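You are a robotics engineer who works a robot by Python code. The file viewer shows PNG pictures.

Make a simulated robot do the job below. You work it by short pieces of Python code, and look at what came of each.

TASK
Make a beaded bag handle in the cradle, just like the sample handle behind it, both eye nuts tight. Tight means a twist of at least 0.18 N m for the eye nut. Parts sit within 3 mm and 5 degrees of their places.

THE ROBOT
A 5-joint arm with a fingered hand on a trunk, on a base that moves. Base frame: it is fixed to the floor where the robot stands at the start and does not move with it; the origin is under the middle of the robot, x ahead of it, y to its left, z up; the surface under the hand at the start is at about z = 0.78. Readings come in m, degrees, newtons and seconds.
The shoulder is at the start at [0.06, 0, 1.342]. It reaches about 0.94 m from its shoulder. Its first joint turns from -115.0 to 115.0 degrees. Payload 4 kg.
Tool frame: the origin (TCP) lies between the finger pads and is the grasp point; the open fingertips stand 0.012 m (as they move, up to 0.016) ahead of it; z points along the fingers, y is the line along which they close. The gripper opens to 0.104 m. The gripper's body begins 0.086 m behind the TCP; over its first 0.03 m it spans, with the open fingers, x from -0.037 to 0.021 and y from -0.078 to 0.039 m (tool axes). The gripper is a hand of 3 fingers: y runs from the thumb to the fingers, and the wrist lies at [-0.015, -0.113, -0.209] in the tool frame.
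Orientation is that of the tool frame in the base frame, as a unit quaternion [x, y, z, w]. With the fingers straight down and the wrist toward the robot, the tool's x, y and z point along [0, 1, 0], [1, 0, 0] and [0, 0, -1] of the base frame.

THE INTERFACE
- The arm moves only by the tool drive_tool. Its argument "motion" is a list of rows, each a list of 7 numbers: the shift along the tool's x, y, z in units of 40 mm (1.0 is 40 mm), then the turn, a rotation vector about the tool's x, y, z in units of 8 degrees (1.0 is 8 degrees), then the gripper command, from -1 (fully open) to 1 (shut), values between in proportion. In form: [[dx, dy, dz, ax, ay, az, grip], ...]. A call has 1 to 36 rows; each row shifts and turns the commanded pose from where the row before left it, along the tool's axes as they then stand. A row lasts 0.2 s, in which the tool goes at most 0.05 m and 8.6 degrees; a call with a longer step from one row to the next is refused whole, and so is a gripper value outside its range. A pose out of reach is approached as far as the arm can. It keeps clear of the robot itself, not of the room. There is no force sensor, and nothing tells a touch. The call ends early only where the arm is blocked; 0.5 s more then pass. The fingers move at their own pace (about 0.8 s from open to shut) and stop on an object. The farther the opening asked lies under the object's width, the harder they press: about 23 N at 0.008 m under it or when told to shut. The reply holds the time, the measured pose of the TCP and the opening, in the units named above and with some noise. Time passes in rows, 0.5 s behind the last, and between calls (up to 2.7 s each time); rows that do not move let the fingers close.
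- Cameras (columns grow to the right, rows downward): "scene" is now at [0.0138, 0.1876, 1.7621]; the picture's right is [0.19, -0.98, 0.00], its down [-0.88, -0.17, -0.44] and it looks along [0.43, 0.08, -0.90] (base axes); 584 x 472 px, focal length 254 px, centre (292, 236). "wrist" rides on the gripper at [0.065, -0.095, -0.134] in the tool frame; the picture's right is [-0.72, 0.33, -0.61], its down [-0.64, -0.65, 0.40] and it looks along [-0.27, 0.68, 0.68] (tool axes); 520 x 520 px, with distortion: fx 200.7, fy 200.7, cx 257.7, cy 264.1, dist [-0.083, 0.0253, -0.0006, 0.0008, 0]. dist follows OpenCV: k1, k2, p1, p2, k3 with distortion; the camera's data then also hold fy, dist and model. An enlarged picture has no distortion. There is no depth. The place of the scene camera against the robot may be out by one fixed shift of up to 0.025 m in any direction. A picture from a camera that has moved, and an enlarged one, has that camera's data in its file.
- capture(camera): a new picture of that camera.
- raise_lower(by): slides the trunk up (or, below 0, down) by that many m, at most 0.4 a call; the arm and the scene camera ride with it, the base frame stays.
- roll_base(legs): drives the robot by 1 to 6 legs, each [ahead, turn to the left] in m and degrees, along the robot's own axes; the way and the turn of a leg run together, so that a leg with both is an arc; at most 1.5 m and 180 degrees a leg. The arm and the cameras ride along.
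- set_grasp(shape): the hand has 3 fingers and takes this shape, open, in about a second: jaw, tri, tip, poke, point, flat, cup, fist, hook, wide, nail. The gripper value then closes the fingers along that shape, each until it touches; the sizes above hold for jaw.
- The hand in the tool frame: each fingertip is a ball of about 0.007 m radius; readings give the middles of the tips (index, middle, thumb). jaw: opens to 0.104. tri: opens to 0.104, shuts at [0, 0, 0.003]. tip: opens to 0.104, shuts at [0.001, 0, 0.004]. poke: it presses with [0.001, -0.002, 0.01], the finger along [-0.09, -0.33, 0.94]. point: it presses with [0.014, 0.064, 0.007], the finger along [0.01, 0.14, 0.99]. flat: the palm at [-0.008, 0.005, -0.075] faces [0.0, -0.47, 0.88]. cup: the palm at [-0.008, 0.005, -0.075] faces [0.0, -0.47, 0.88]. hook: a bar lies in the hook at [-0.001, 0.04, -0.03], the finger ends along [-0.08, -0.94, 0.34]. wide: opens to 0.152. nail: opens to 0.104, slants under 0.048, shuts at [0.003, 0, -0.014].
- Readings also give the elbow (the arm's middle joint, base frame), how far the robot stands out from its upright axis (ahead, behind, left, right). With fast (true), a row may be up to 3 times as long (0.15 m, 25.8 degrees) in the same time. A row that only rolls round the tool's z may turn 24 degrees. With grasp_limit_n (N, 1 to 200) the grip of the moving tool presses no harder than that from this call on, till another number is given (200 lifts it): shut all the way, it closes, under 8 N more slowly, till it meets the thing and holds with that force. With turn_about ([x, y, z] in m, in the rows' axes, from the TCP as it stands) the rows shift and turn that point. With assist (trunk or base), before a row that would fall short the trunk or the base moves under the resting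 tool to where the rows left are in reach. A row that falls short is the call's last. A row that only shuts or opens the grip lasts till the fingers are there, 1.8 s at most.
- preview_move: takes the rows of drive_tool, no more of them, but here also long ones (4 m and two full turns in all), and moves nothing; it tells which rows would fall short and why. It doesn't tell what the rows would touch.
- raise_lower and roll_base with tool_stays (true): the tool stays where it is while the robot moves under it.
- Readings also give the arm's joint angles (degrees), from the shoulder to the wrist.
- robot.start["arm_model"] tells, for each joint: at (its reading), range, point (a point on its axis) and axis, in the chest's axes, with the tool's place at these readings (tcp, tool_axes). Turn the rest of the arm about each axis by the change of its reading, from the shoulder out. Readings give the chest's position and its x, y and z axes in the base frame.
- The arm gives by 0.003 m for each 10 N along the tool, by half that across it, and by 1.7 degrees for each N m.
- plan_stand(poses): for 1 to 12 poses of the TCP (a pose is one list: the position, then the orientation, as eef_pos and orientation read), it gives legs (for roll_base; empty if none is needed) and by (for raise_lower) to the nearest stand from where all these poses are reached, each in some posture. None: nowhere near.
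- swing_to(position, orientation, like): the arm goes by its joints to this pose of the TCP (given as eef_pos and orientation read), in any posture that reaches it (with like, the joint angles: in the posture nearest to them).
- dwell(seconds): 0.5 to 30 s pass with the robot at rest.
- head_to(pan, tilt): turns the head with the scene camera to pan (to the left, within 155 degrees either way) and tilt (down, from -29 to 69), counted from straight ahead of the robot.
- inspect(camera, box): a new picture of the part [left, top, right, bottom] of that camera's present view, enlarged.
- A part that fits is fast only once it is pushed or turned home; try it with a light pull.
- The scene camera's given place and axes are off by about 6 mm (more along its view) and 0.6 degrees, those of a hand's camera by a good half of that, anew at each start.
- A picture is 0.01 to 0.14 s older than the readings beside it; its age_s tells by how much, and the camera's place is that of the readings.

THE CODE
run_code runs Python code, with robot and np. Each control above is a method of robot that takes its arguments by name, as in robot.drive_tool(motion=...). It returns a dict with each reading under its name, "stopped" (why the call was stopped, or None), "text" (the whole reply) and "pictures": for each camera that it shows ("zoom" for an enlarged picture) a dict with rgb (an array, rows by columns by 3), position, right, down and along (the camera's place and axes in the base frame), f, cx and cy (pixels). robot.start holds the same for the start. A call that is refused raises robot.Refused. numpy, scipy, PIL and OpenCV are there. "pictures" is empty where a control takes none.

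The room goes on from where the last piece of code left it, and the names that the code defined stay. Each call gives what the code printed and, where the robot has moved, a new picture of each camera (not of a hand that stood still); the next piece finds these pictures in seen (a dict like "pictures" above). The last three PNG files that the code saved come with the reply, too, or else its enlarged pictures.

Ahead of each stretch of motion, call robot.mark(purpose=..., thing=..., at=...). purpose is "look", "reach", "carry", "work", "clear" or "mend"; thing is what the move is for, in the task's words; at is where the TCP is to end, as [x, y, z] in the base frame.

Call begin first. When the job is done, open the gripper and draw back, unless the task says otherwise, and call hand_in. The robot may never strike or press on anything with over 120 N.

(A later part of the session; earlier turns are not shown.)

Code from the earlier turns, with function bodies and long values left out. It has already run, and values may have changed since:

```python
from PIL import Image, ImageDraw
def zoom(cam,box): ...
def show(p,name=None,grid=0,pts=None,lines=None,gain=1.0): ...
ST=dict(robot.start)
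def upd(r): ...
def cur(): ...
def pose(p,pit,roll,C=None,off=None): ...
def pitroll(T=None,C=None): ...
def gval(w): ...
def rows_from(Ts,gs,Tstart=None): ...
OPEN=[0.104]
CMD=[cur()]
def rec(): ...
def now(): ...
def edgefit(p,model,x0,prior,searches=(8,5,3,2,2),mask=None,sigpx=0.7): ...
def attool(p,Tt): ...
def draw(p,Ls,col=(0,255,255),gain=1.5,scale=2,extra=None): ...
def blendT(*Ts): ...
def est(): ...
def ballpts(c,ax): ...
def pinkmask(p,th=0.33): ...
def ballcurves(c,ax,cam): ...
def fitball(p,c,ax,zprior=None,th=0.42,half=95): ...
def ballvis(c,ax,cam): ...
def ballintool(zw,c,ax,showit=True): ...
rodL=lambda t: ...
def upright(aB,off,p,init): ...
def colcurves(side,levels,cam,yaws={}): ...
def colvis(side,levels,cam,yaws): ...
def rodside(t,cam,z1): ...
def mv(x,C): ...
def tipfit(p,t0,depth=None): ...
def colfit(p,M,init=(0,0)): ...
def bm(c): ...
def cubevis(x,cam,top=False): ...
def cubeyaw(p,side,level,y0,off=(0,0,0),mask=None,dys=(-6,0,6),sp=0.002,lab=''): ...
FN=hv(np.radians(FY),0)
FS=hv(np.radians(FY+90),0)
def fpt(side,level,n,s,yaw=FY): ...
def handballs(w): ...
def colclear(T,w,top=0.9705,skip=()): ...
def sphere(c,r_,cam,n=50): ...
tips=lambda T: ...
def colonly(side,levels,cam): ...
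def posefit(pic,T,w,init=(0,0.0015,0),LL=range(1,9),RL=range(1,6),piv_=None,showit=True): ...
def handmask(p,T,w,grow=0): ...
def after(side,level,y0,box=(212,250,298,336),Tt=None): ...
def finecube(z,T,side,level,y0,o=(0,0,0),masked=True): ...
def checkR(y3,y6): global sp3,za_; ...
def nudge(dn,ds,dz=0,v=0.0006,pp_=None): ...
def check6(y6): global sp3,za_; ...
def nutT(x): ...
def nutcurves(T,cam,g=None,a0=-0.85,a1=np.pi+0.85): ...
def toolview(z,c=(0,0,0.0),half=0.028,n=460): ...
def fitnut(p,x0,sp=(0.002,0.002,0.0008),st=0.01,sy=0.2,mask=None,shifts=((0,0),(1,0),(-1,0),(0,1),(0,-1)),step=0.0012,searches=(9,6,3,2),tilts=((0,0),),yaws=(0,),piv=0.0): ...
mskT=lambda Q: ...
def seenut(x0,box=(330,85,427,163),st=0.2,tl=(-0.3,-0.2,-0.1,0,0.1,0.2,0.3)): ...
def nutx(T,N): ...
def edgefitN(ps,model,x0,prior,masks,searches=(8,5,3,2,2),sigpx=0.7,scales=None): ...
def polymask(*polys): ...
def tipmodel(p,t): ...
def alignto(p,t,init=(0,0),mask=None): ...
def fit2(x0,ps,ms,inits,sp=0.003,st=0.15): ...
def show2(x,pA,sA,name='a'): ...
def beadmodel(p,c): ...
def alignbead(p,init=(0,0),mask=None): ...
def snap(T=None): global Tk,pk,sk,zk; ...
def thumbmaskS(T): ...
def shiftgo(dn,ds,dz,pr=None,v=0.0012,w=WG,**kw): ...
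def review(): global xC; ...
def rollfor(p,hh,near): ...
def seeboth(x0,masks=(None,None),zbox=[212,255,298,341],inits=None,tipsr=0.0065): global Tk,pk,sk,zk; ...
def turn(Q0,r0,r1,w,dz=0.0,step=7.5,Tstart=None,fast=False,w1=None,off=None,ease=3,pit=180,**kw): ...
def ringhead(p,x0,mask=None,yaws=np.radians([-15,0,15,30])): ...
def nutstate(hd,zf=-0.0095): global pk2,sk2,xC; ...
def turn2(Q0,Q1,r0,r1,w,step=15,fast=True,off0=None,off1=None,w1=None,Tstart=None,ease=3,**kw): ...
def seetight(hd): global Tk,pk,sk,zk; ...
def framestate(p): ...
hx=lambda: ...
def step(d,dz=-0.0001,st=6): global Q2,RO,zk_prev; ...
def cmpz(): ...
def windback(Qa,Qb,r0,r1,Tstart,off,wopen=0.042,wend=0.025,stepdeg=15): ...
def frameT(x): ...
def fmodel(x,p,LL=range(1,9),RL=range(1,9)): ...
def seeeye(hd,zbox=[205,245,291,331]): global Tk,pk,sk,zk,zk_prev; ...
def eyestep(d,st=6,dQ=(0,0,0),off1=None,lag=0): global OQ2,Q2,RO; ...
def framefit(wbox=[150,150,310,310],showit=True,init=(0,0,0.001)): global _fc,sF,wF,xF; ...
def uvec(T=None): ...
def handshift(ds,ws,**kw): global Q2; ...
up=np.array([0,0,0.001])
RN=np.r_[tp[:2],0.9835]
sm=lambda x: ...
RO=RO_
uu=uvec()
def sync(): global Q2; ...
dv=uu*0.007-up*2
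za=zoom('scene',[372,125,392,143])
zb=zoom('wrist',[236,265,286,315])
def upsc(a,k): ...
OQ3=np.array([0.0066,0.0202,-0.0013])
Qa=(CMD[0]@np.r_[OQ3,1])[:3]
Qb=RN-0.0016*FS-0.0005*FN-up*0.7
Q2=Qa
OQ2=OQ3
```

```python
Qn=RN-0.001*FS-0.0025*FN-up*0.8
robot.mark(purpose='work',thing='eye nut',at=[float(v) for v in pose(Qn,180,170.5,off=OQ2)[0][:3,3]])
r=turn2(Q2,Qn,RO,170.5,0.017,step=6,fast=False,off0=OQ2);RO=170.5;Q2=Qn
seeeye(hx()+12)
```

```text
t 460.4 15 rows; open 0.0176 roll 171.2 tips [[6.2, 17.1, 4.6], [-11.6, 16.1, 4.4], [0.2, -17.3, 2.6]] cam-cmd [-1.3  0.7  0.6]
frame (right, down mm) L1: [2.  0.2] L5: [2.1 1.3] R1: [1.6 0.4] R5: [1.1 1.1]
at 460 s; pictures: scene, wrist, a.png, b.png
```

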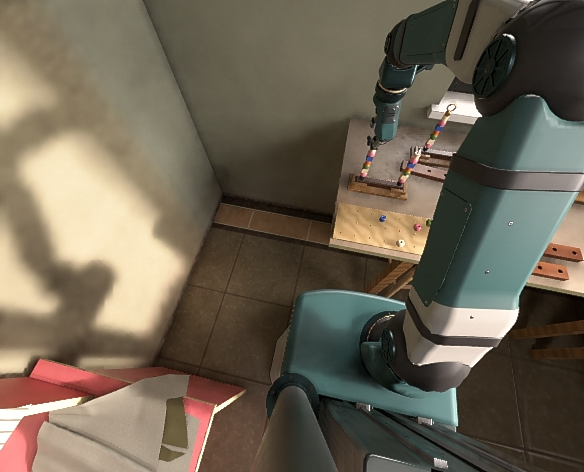

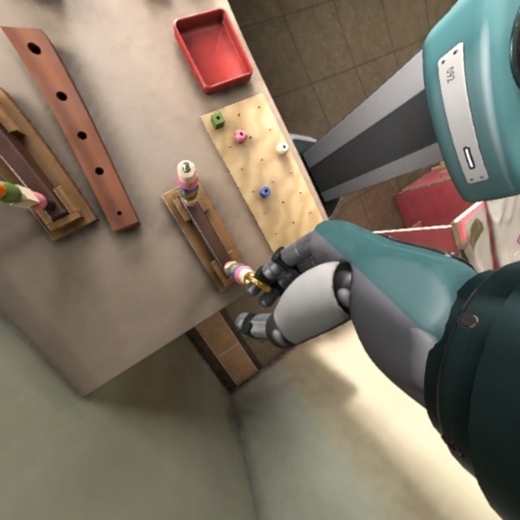

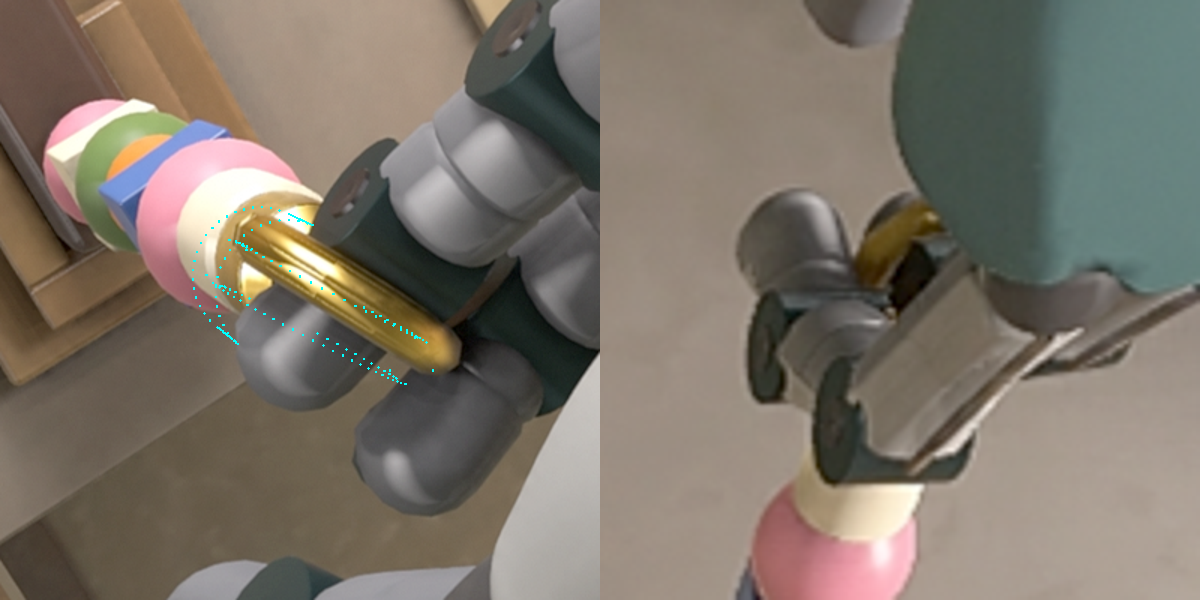

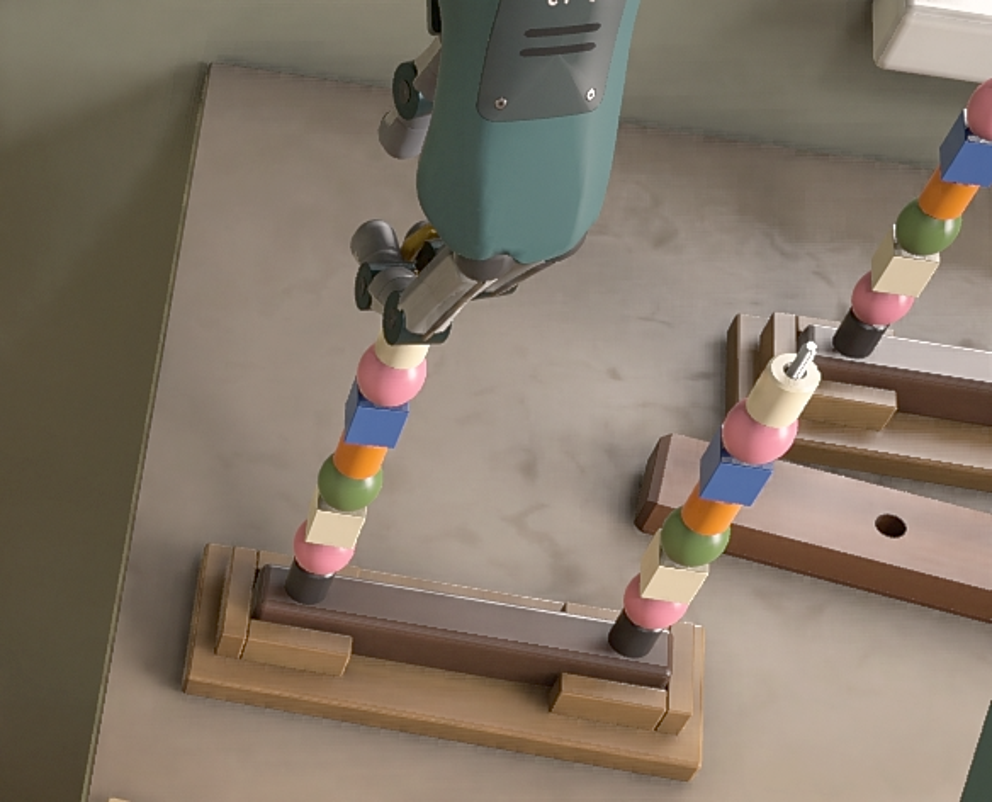

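```python
HI=OQ2+[0,0.0064,0.0085];Hq=(CMD[0]@np.r_[HI,1])[:3];PI_=180
def pitchabout(p1,dH=(0,0,0),w=0.017,stepd=3.2,r1=None):
    global PI_,Hq,RO
    r1=RO if r1 is None else r1
    n=int(np.ceil(abs(p1-PI_)/stepd))+2;ss=(1-np.cos(np.linspace(0,np.pi,n+1)[1:]))/2;dH=np.array(dH,float)
    out=[pose(Hq+dH*a,PI_+(p1-PI_)*a,RO+(r1-RO)*a,off=HI) for a in ss];assert all(o[2] for o in out);Ts=[o[0] for o in out]
    rows=rows_from(Ts,[gval(w)]*n,CMD[0]);tx=robot.preview_move(motion=rows)['text'];assert tx.startswith('every'),tx
    r=upd(robot.drive_tool(motion=rows));CMD[0]=Ts[-1];PI_=p1;RO=r1;Hq=Hq+dH;Tk=rec()
    print(r['t'],r['opening'],r['joint angles'],(np.array(r['fingertips'])*1e3).round(1).tolist(),'cam-cmd',(((Tk@np.r_[HI,1])[:3]-Hq)*1e3).round(1));return r
print([pose(Hq,p_,RO,off=HI)[1].round(1) for p_ in(180,160,140)])
robot.mark(purpose='clear',thing='eye nut',at=[float(v) for v in pose(Hq,158,RO,off=HI)[0][:3,3]])
r=pitchabout(158,dH=-up*0.8)
seeeye(hx()+6)
```

```text
[array([ -9.3,  26.7,  93.3,  60. , 170.5]), array([ -9.3,  15.8, 113.9,  30.3, 170.5]), array([ -9.3,  11.6, 130.6,  -2.3, 170.5])]
462.8 0.017 [-9.4, 15.0, 0.0, 116.1, 0.0, 26.6, 171.2] [[6.0, 15.9, 4.4], [-11.4, 14.9, 3.9], [0.2, -17.3, 2.6]] cam-cmd [-0.1  1.2  2.4]
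frame (right, down mm) L1: [1.8 0.6] L5: [2.1 1.4] R1: [1.6 0.4] R5: [1.1 1. ]
at 463 s; pictures: scene, wrist, a.png, b.png
```

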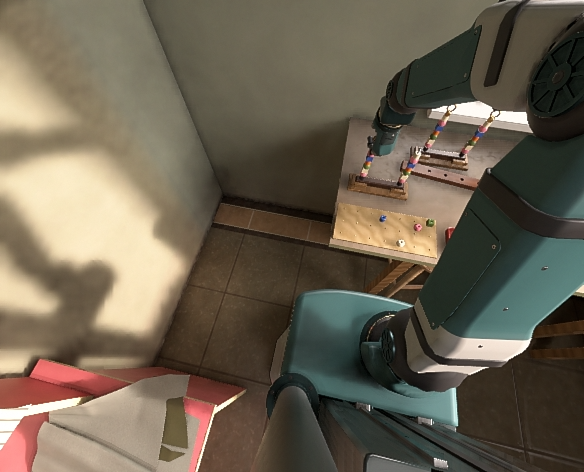

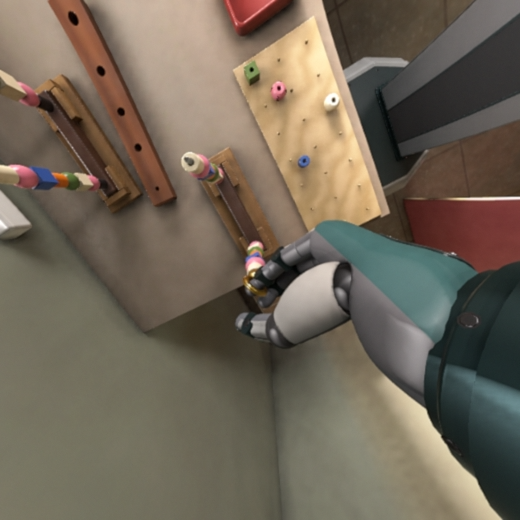

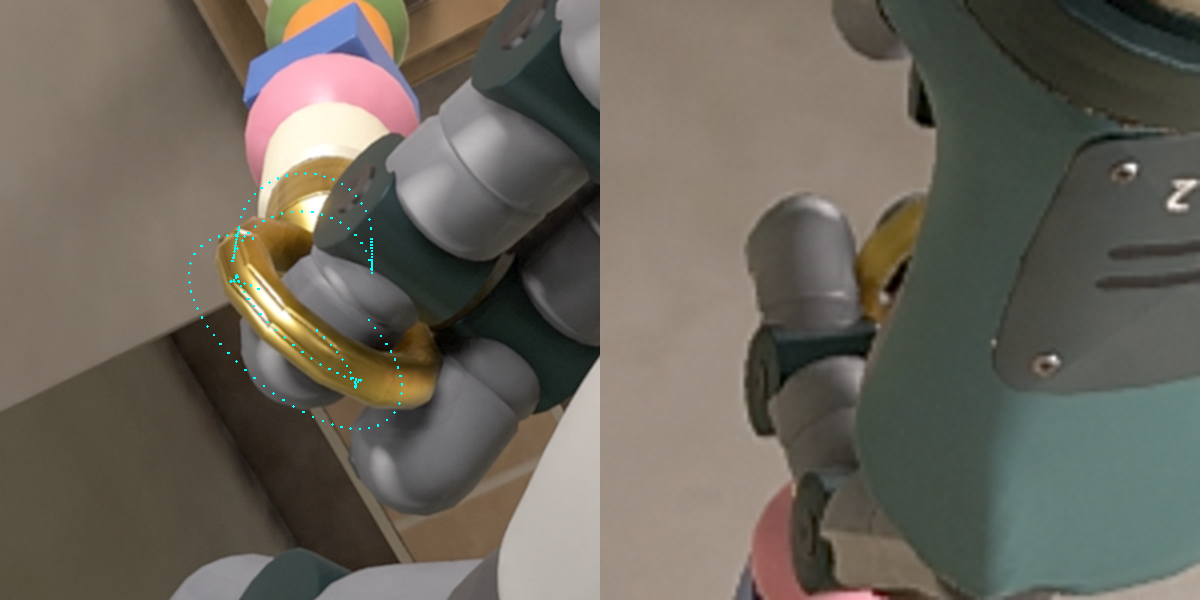

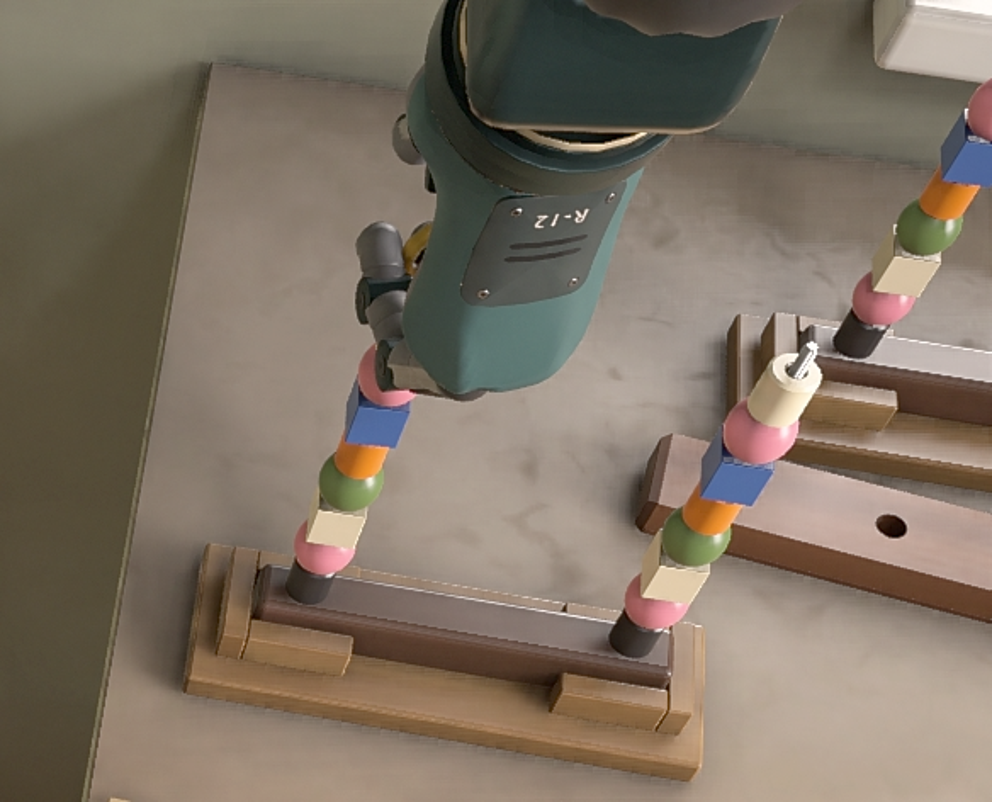

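```python
uu=uvec(pose(Q2,180,RO,off=OQ2)[0]);print(uu)
r=pitchabout(138,dH=uu*0.001-up*0.3)
seeeye(hx()+6)
```

```text
[-0.8371 -0.547   0.    ]
465.1 0.0184 [-9.3, 11.8, 0.0, 132.7, 0.0, -7.0, 170.9] [[5.7, 14.8, 3.1], [-11.0, 17.2, 4.2], [0.2, -17.3, 2.6]] cam-cmd [1.3 0.9 0.4]
frame (right, down mm) L1: [2.  0.5] L5: [2.2 1.7] R1: [1.7 0.7] R5: [1.2 2. ]
at 465 s; pictures: scene, wrist, a.png, b.png
```

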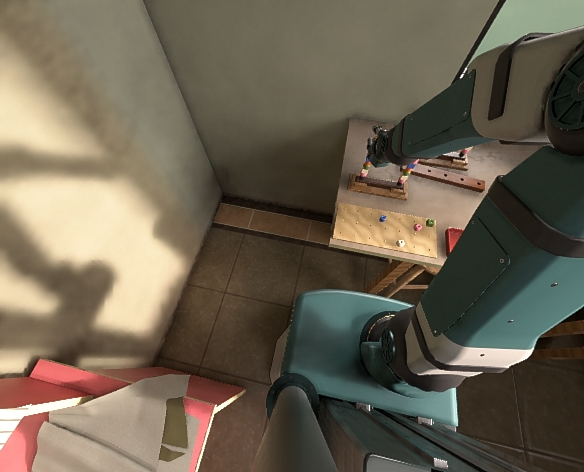

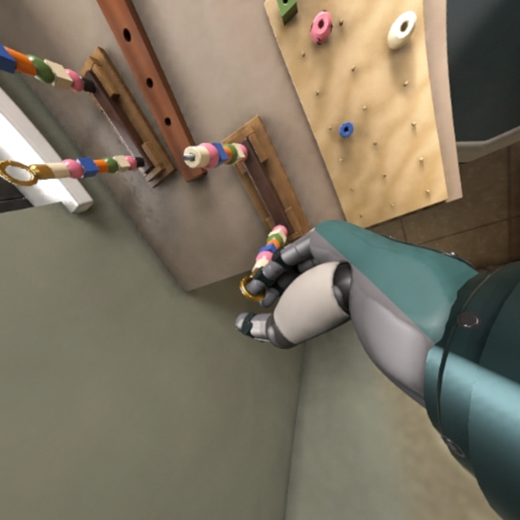

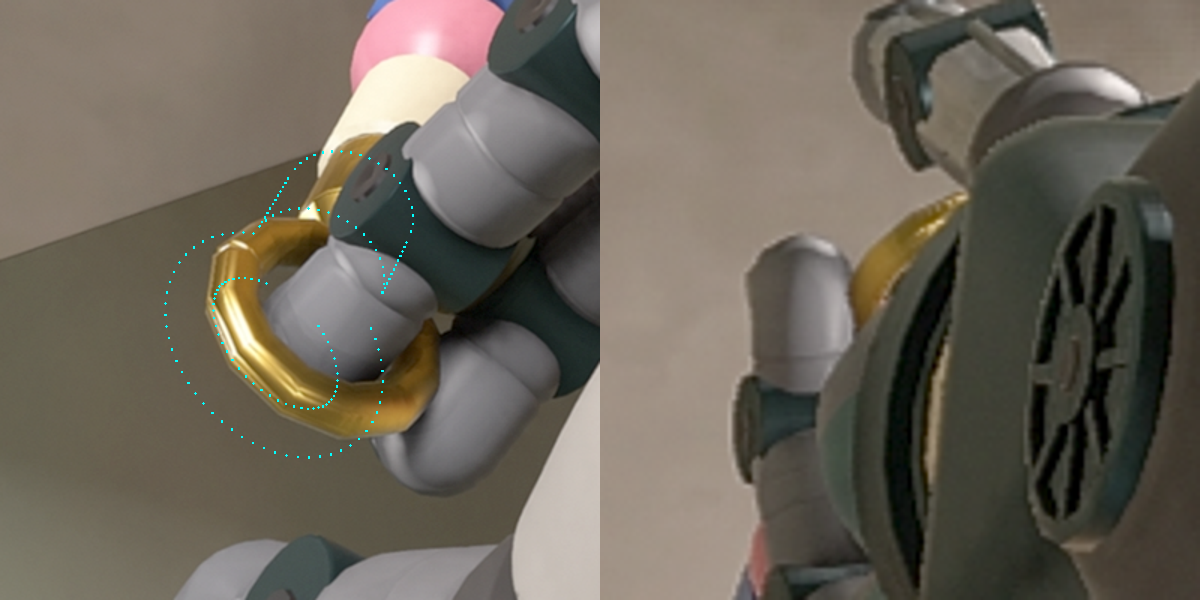

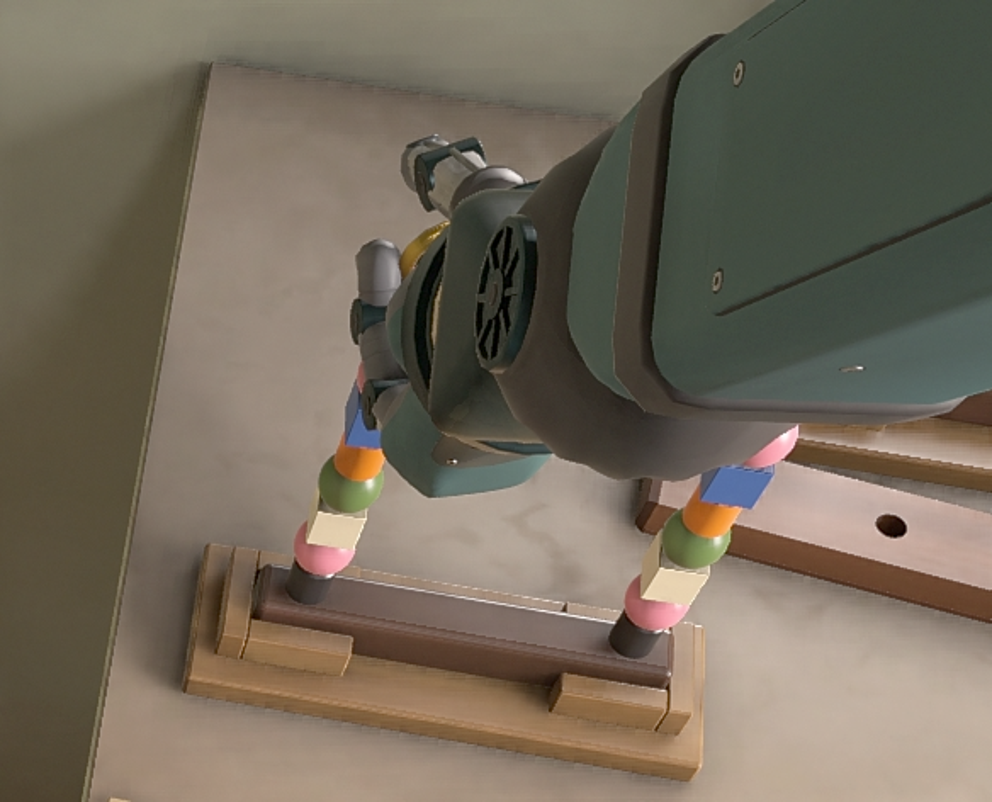

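```python
def hshift(ds,ws,**kw):
    global Hq
    Ts=[pose(Hq+np.array(d),PI_,RO,off=HI)[0] for d in ds];rows=rows_from(Ts,[gval(w) for w in ws],CMD[0])
    r=upd(robot.drive_tool(motion=rows,**kw));CMD[0]=Ts[-1];Hq=Hq+np.array(ds[-1]);OPEN[0]=ws[-1];Tk=rec()
    print(r['t'],r['opening'],r['eef_pos'],(np.array(r['fingertips'])*1e3).round(1).tolist(),'cam-cmd',((Tk[:3,3]-Ts[-1][:3,3])*1e3).round(1));return r
r=hshift([uu*0.0005+up*1,uu*0.002+up*2,uu*0.004+up*2.3,uu*0.006+up*2.3,uu*0.007+up*2.3],[0.017]*5)
seeeye(hx()+6)
```

```text
466.4 0.0161 [0.502, 0.5144, 1.0005] [[6.6, 15.8, 4.6], [-11.0, 17.2, 4.2], [0.2, -17.3, 2.6]] cam-cmd [ 1.4  2.5 -0.3]
frame (right, down mm) L1: [2.4 0.7] L5: [3.7 0.6] R1: [1.9 1.7] R5: [0.  2.7]
at 466 s; pictures: scene, wrist, a.png, b.png
```

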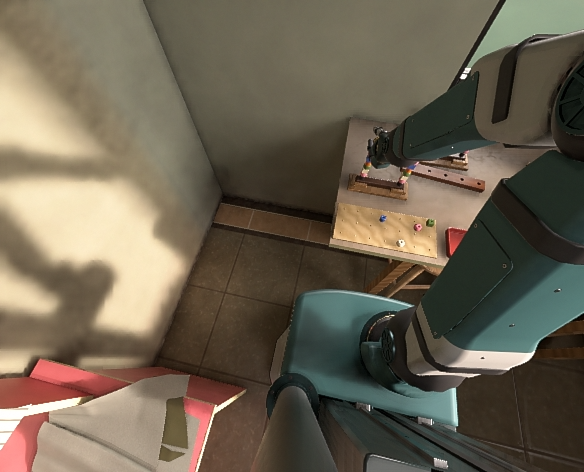

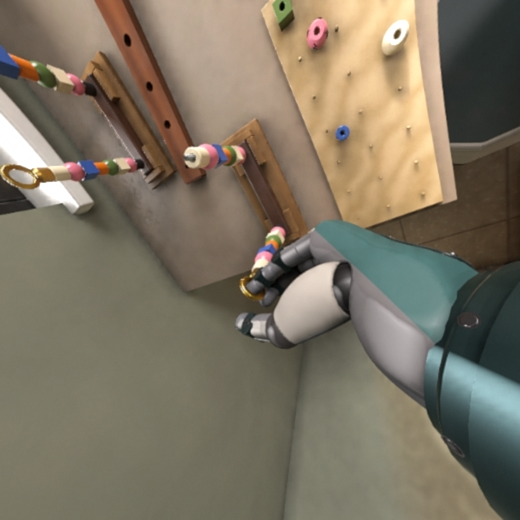

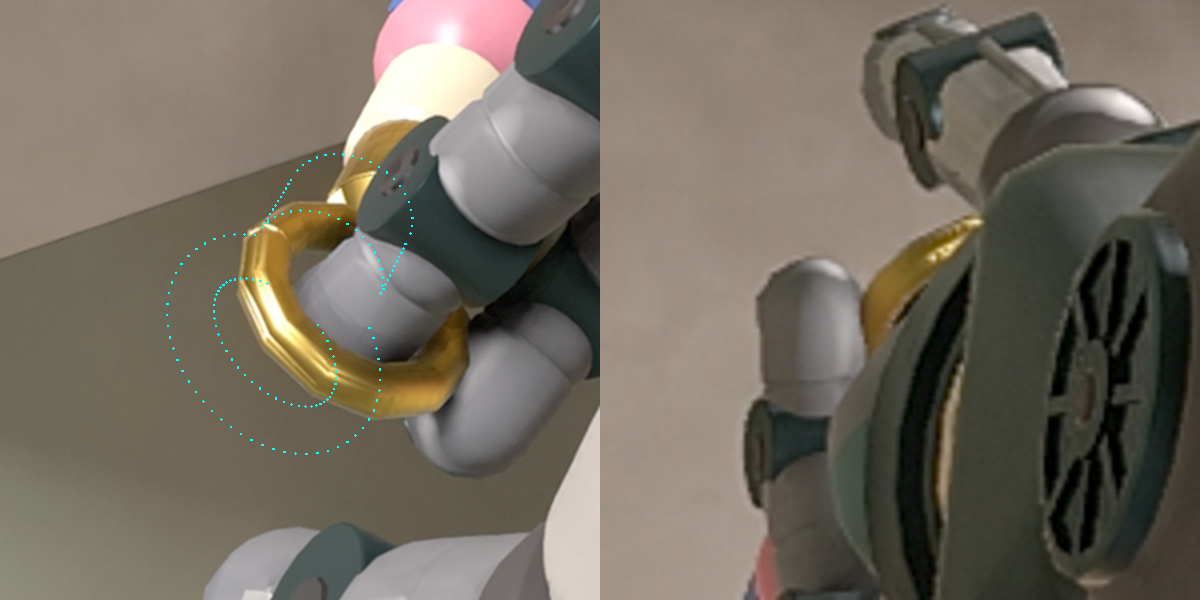

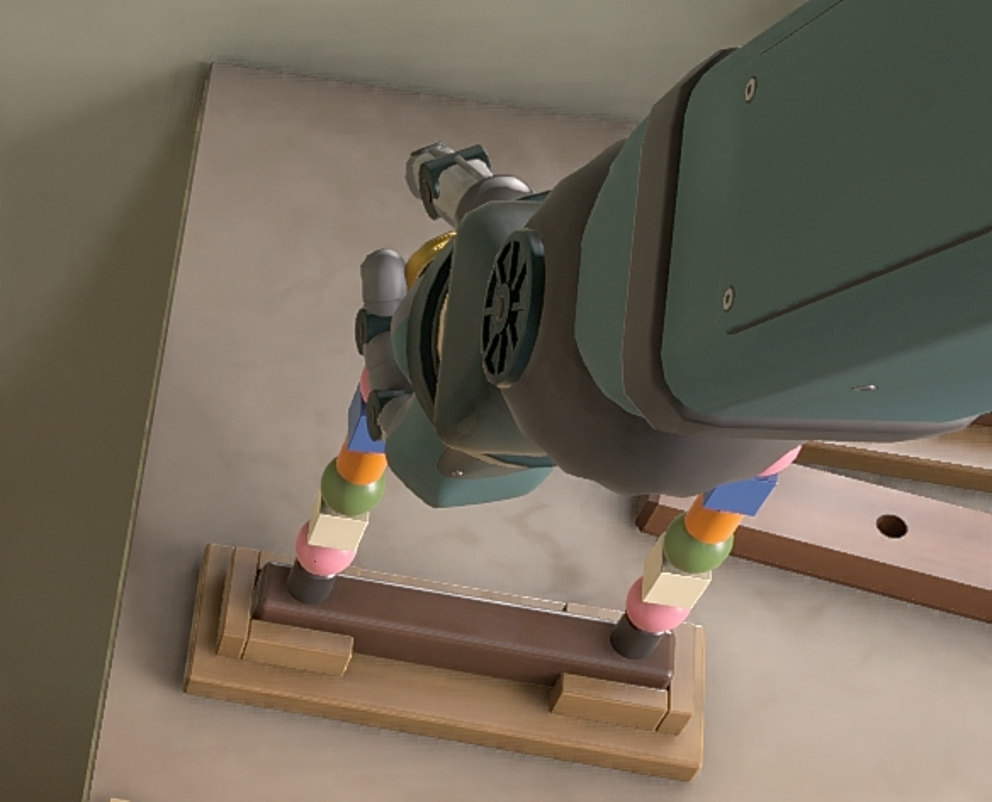

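```python
Tk=blendT(now(),est());zk=zoom('wrist',[226,255,286,315]);pk=attool(zk,Tk)
def ringonly(T,cam): return nutcurves(T,cam,a0=-0.9,a1=np.pi+0.9)[:2]
ax=np.array([0,0,1.])-0.04*FN-0.012*FS;rv=np.cross([0,0,1],ax)
best=None
for hd in(125,135):
  for dn_ in(-0.009,-0.007,-0.005):
    for ds_ in(-0.004,-0.002):
        xi=np.r_[RN-[0,0,0.0245]+dn_*FN*0.87+ds_*FS,rv[:2],np.radians(hd)]
        x,q_=edgefit(pk,lambda x:ringonly(nutT(x),pk['position']),xi,lambda x:np.r_[(x[:2]-xi[:2])/0.004,(x[2]-xi[2])/0.0015,(x[3:5]-xi[3:5])/0.02,(x[5]-xi[5])/0.3],searches=(16,10,6,4,2))
        if best is None or q_>best[1]: best=(x,q_)
x,q_=best;TN=nutT(x);rc_=(TN@[0,0,0.0255,1])[:3];print(q_,((rc_-RN)@np.c_[FN,FS,[0,0,1]]*1e3).round(1),np.degrees(x[3:]).round(1))
for t_ in tips(Tk): print('tip in ring frame (along ring, across, up)',(((np.linalg.inv(TN)@np.r_[t_,1])[:3]-[0,0,0.0255])*1e3).round(1))
print(TN[:3,:3].round(2),uu)
show(draw(pk,nutcurves(TN,pk['position']),extra=[sphere(t_,0.007,pk['position']) for t_ in tips(Tk)],scale=1.8,gain=1.5),'a')
```

```text
0.3854166666666667 [-8.8 -4.3  0.5] [  0.9  -1.8 137.7]
tip in ring frame (along ring, across, up) [ 3.  -1.5  0.2]
tip in ring frame (along ring, across, up) [19.8 -5.9 -2.9]
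tip in ring frame (along ring, across, up) [10.8 -9.6 32.1]
[[-0.74 -0.67 -0.03]
 [ 0.67 -0.74 -0.02]
 [-0.01 -0.03  1.  ]] [-0.8371 -0.547   0.    ]
at 466 s; pictures: a.png
```

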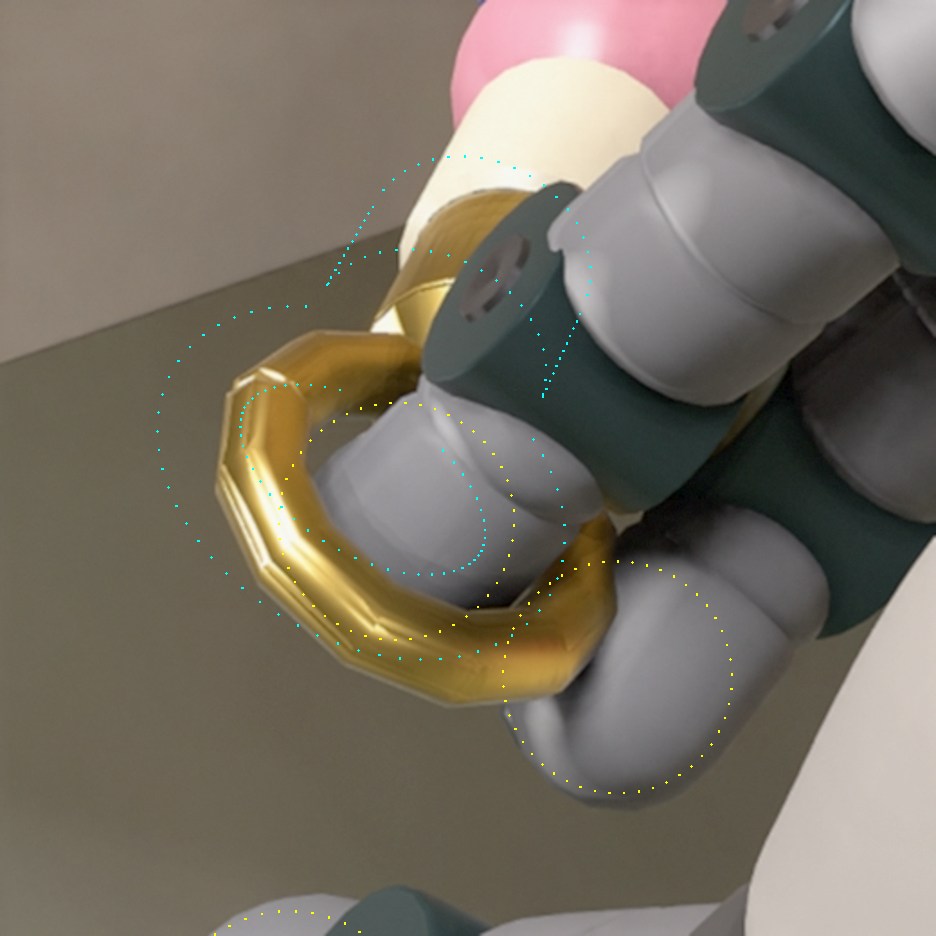

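```python
x1=x.copy();best=None
for hd in(128,136):
  for a_ in(0.002,0.0035):
    for b_ in(-0.0015,0,0.0015):
        xi=x1.copy();xi[:3]+=TN[:3,0]*a_+TN[:3,1]*b_;xi[5]=np.radians(hd)
        x,q_=edgefit(pk,lambda x:nutcurves(nutT(x),pk['position']),xi,lambda x:np.r_[(x[:2]-xi[:2])/0.004,(x[2]-xi[2])/0.0015,(x[3:5]-xi[3:5])/0.02,(x[5]-xi[5])/0.3],searches=(14,10,6,4,3),sigpx=2)
        print(hd,a_,b_,round(q_,2),(((nutT(x)@[0,0,0.0255,1])[:3]-RN)@np.c_[FN,FS,[0,0,1]]*1e3).round(1),np.degrees(x[5]).round(1))
        if best is None or q_>best[1]: best=(x,q_)
x,q_=best;TN=nutT(x)
for t_ in tips(Tk): print('tip in ring frame (along ring, across, up)',(((np.linalg.inv(TN)@np.r_[t_,1])[:3]-[0,0,0.0255])*1e3).round(1))
show(draw(pk,nutcurves(TN,pk['position']),extra=[sphere(t_,0.007,pk['position']) for t_ in tips(Tk)],scale=1.8,gain=1.5),'a')
```

```text
128 0.002 -0.0015 0.34 [-8.9 -2.   0.8] 131.4
128 0.002 0 0.35 [-9.8 -1.3 -0.3] 126.3
128 0.002 0.0015 0.33 [-11.   -2.9  -0.2] 127.8
128 0.0035 -0.0015 0.48 [-10.5  -0.8   0.4] 130.9
128 0.0035 0 0.54 [-10.9  -1.    0.4] 133.1
128 0.0035 0.0015 0.36 [-12.5  -2.    1.7] 131.3
136 0.002 -0.0015 0.24 [-8.8 -1.6  0.1] 135.8
136 0.002 0 0.28 [-9.5 -1.8 -0. ] 143.5
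136 0.002 0.0015 0.26 [-10.8  -3.   -0.4] 136.7
136 0.0035 -0.0015 0.5 [-11.   -1.1   0.9] 131.8
136 0.0035 0 0.56 [-11.6  -1.4   1.4] 134.2
136 0.0035 0.0015 0.34 [-11.3  -1.3  -0.1] 138.5
tip in ring frame (along ring, across, up) [-0.8 -2.3 -0.7]
tip in ring frame (along ring, across, up) [16.3 -5.6 -3.6]
tip in ring frame (along ring, across, up) [  7.  -10.1  31.2]
at 466 s; pictures: a.png
```

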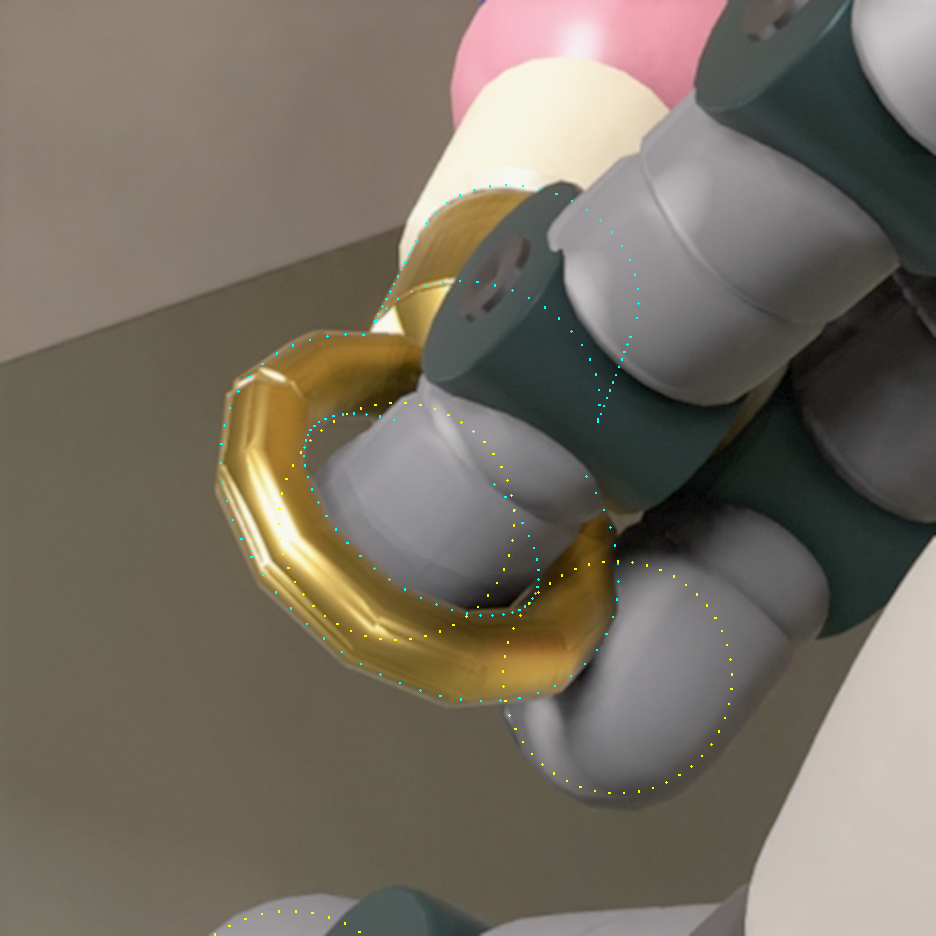

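```python
Tk=blendT(now(),est());hw=(TN@[0,0,0.0255-0.0106,1])[:3];HI=(np.linalg.inv(Tk)@np.r_[hw,1])[:3];print(HI.round(4))
Hq=(CMD[0]@np.r_[HI,1])[:3];Hn=RN-[0,0,0.0106]-0.0008*FS-0.001*FN;dH=Hn-hw+uu*0.0015;dH[2]=-0.0012;print(dH@np.c_[FN,FS,[0,0,1]],pose(Hq+dH,113,RO,off=HI)[1:],pose(Hq+dH+uu*0.015,113,RO,off=HI)[1:])
robot.mark(purpose='mend',thing='eye nut',at=[float(v) for v in pose(Hq+dH,113,RO,off=HI)[0][:3,3]])
r=pitchabout(113,dH=dH,stepd=2.6)
seeeye(134)
```

```text
[0.0054 0.0259 0.0046]
[ 0.0087  0.0002 -0.0012] (array([ -8.9916,  22.3579, 143.0528, -52.4107, 170.5   ]), np.True_) (array([ -8.7074,  21.2284, 145.677 , -53.9054, 170.5   ]), np.True_)
469.3 0.0158 [-8.9, 23.3, 0.0, 143.3, 0.0, -54.6, 170.5] [[7.3, 18.9, 6.1], [-11.2, 14.2, 3.6], [0.2, -17.3, 2.6]] cam-cmd [-0.1 -3.5 -2.4]
frame (right, down mm) L1: [ 2.1 -0.7] L5: [ 2.1 -0.4] R1: [ 3.2 -4.4] R5: [6.7 1.1]
at 470 s; pictures: scene, wrist, a.png, b.png
```

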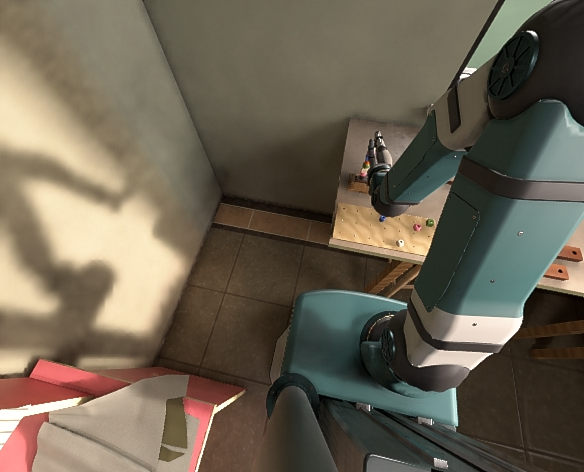

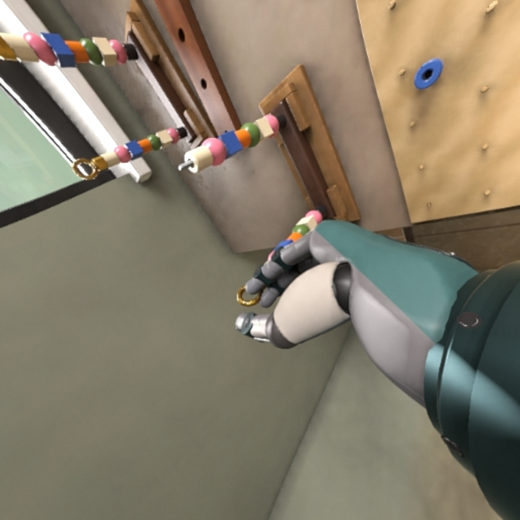

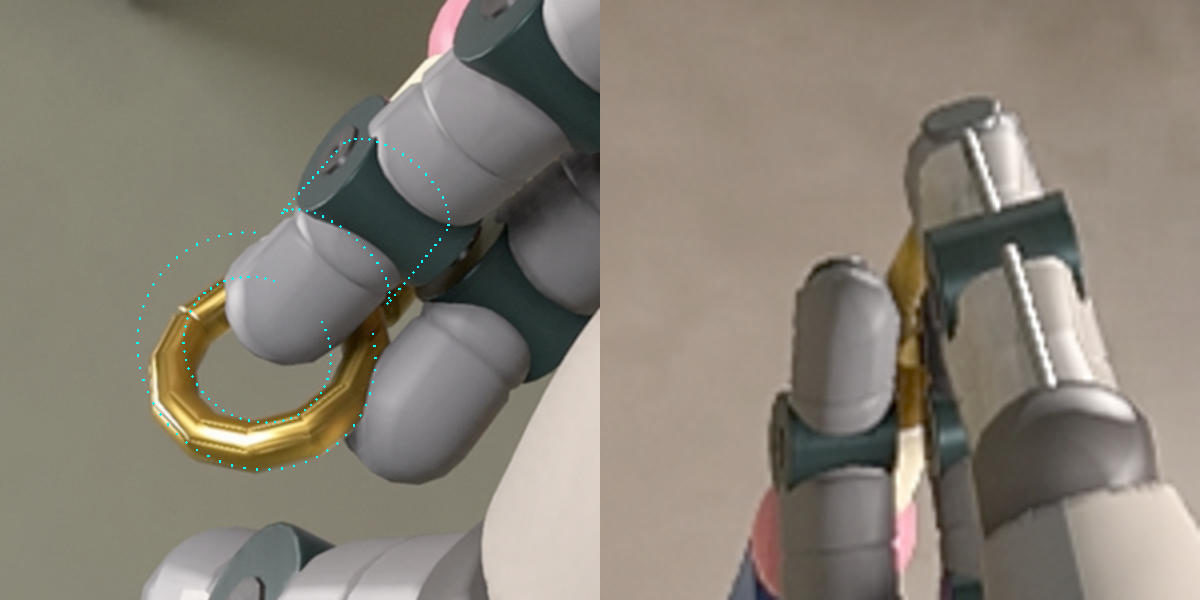

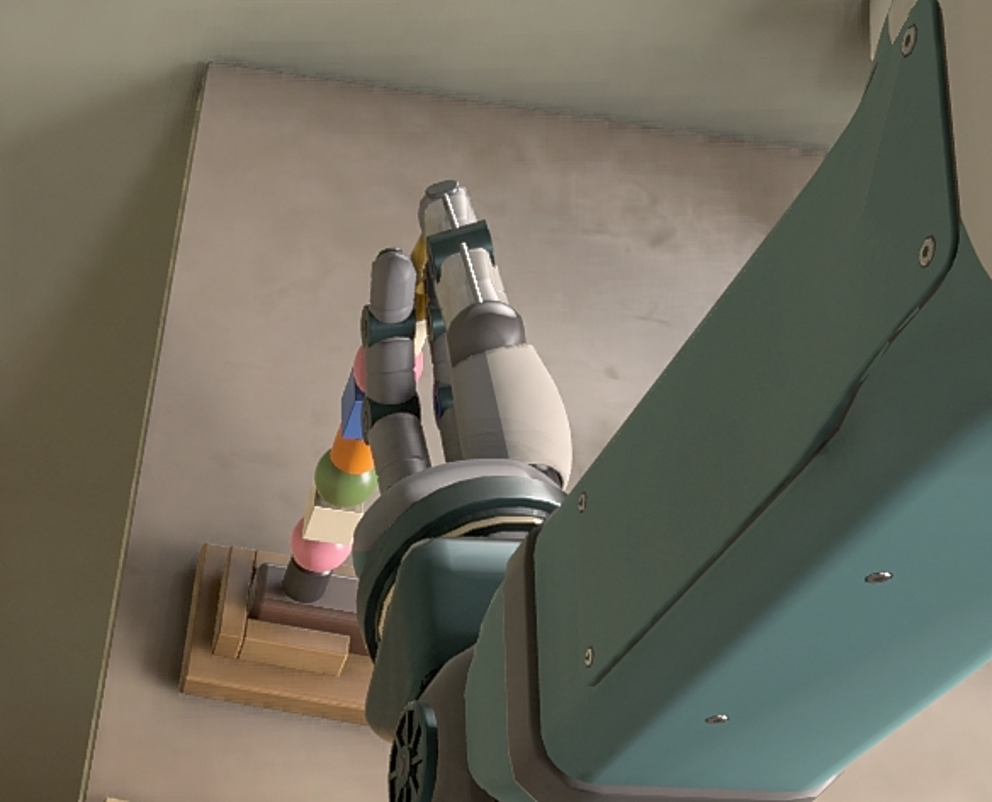

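```python
print(ST['eef_pos'],CMD[0][:3,3],now()[:3,3],ST['text'][-300:])
Tk=blendT(now(),now());zk=zoom('wrist',[226,255,286,315]);pk=attool(zk,Tk);best=None
for hd in(135,150,160):
  for a_ in(-0.0015,0,0.0015):
    for b_ in(-0.002,0,0.002):
        xi=np.r_[RN-[0,0,0.0255]+FN*a_+FS*(b_-0.002),0,0,np.radians(hd)]
        x,q_=edgefit(pk,lambda x:nutcurves(nutT(x),pk['position'],a0=-0.3,a1=np.pi+0.3)[:2],xi,lambda x:np.r_[(x[:2]-xi[:2])/0.003,(x[2]-xi[2])/0.0015,(x[3:5]-xi[3:5])/0.01,(x[5]-xi[5])/0.4],searches=(14,10,6,4,3),sigpx=2)
        if best is None or q_>best[1]: best=(x,q_)
x,q_=best;TN=nutT(x);print(round(q_,2),(((nutT(x)@[0,0,0.0255,1])[:3]-RN)@np.c_[FN,FS,[0,0,1]]*1e3).round(1),np.degrees(x[5]).round(1))
for t_ in tips(Tk): print('tip in ring frame (along ring, across, up)',(((np.linalg.inv(TN)@np.r_[t_,1])[:3]-[0,0,0.0255])*1e3).round(1))
show(draw(pk,nutcurves(TN,pk['position']),extra=[sphere(t_,0.007,pk['position']) for t_ in tips(Tk)],scale=1.8,gain=1.5),'a')
show(upsc(zoom('scene',[362,128,386,152])['rgb'],1.6),'b',gain=1.6)
show(zoom('wrist',[170,50,370,250]),'c',gain=1.4)
```

```text
[0.5006, 0.5077, 0.9969] [0.4999 0.5107 0.9961] [0.4995 0.5072 0.9935] 0.0, 0.0]
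trunk travel left (down, up): [-0.601, 0.389]
robot x, y, heading: [-0.0398, 0.2954, 14.4]
stands out: [0.597, 0.286, 0.326, 0.326]
chest position: [-0.0388, 0.2972, 1.0876]
chest axes: [[0.9691, 0.2467, 0.0008], [-0.2467, 0.9691, 0.0], [-0.0008, -0.0002, 1.0]]
head pan, tilt: [11.1, 64.1]
0.47 [-3.  -0.4 -0.7] 167.2
tip in ring frame (along ring, across, up) [-1.2  6.8 -4.8]
tip in ring frame (along ring, across, up) [13.6 -5.5 -3.7]
tip in ring frame (along ring, across, up) [16.3  5.3 27.9]
at 470 s; pictures: a.png, b.png, c.png
```

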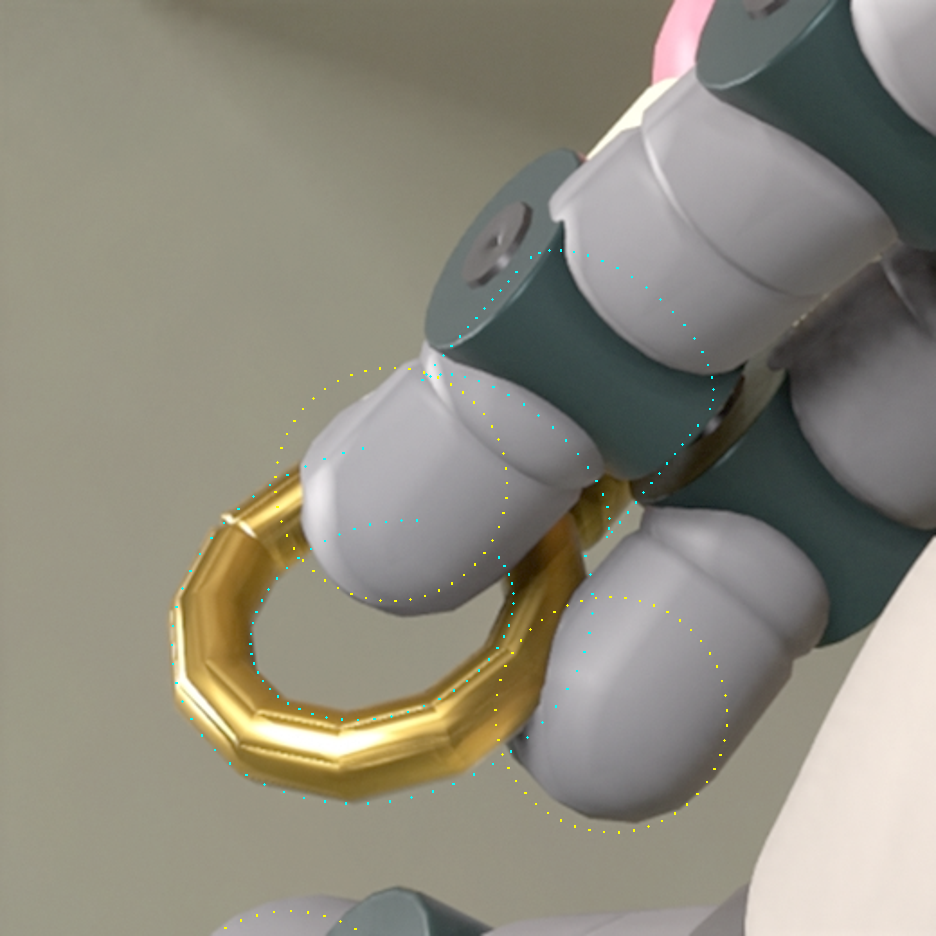

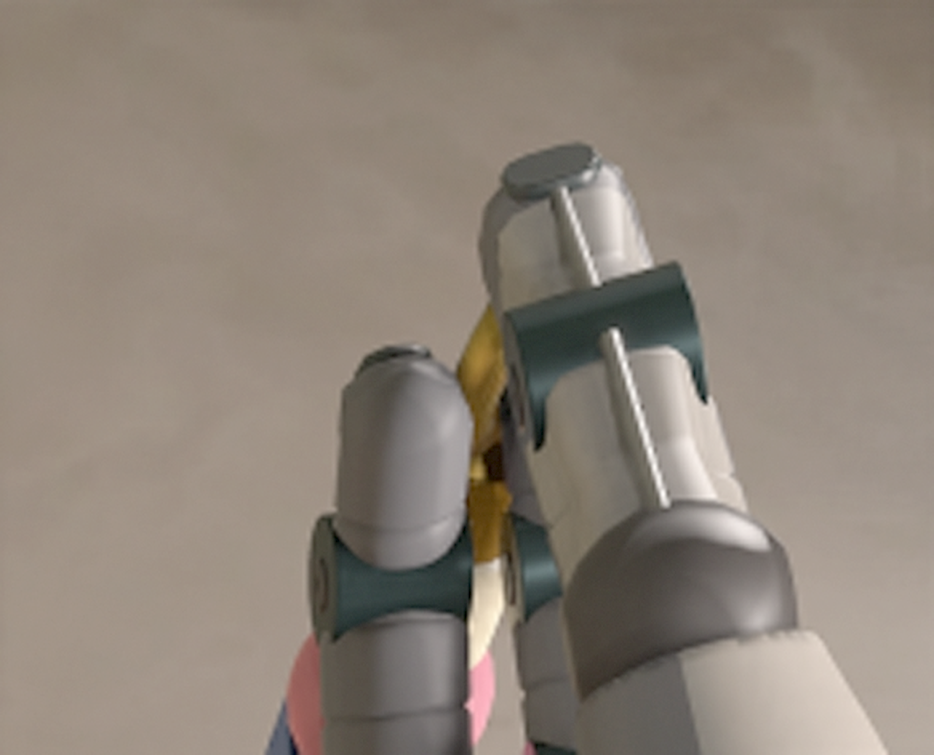

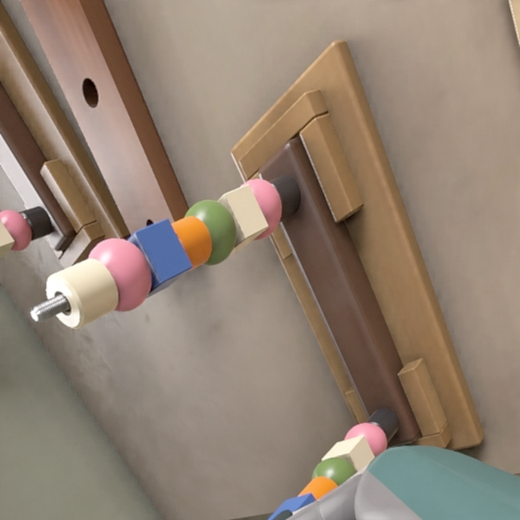

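```python
Tn=blendT(now(),cur());Hq=(Tn@np.r_[HI,1])[:3];PI_,RO=pitroll(Tn);print(PI_,RO);RO=min(RO,170.5);CMD[0]=pose(Hq,PI_,RO,off=HI)[0]
robot.mark(purpose='clear',thing='eye nut',at=[float(v) for v in CMD[0][:3,3]+uu*0.012-up*6])
ds=[uu*0.001-up*0.8,uu*0.003-up*2.2,uu*0.0055-up*3.8,uu*0.008-up*5.2,uu*0.0105-up*6,uu*0.012-up*6.3]
print(pose(Hq+ds[-1],PI_,RO,off=HI)[1:])
r=hshift(ds,[0.017]*6)
seeeye(165)
```

```text
112.19503591205401 170.50391838718264
(array([ -8.6304,  23.6242, 145.3085, -56.7377, 170.5   ]), np.True_)
471.2 0.0178 [0.4898, 0.501, 0.9849] [[6.1, 27.1, 6.1], [-9.7, 17.9, 5.2], [0.2, -17.3, 2.6]] cam-cmd [ 0.  -0.6 -4.9]
frame (right, down mm) L1: [ 1.6 -0.1] L5: [ 2.2 -0.5] R1: [5.7 2.7] R5: [-1.9 -3.2]
at 471 s; pictures: scene, wrist, a.png, b.png
```

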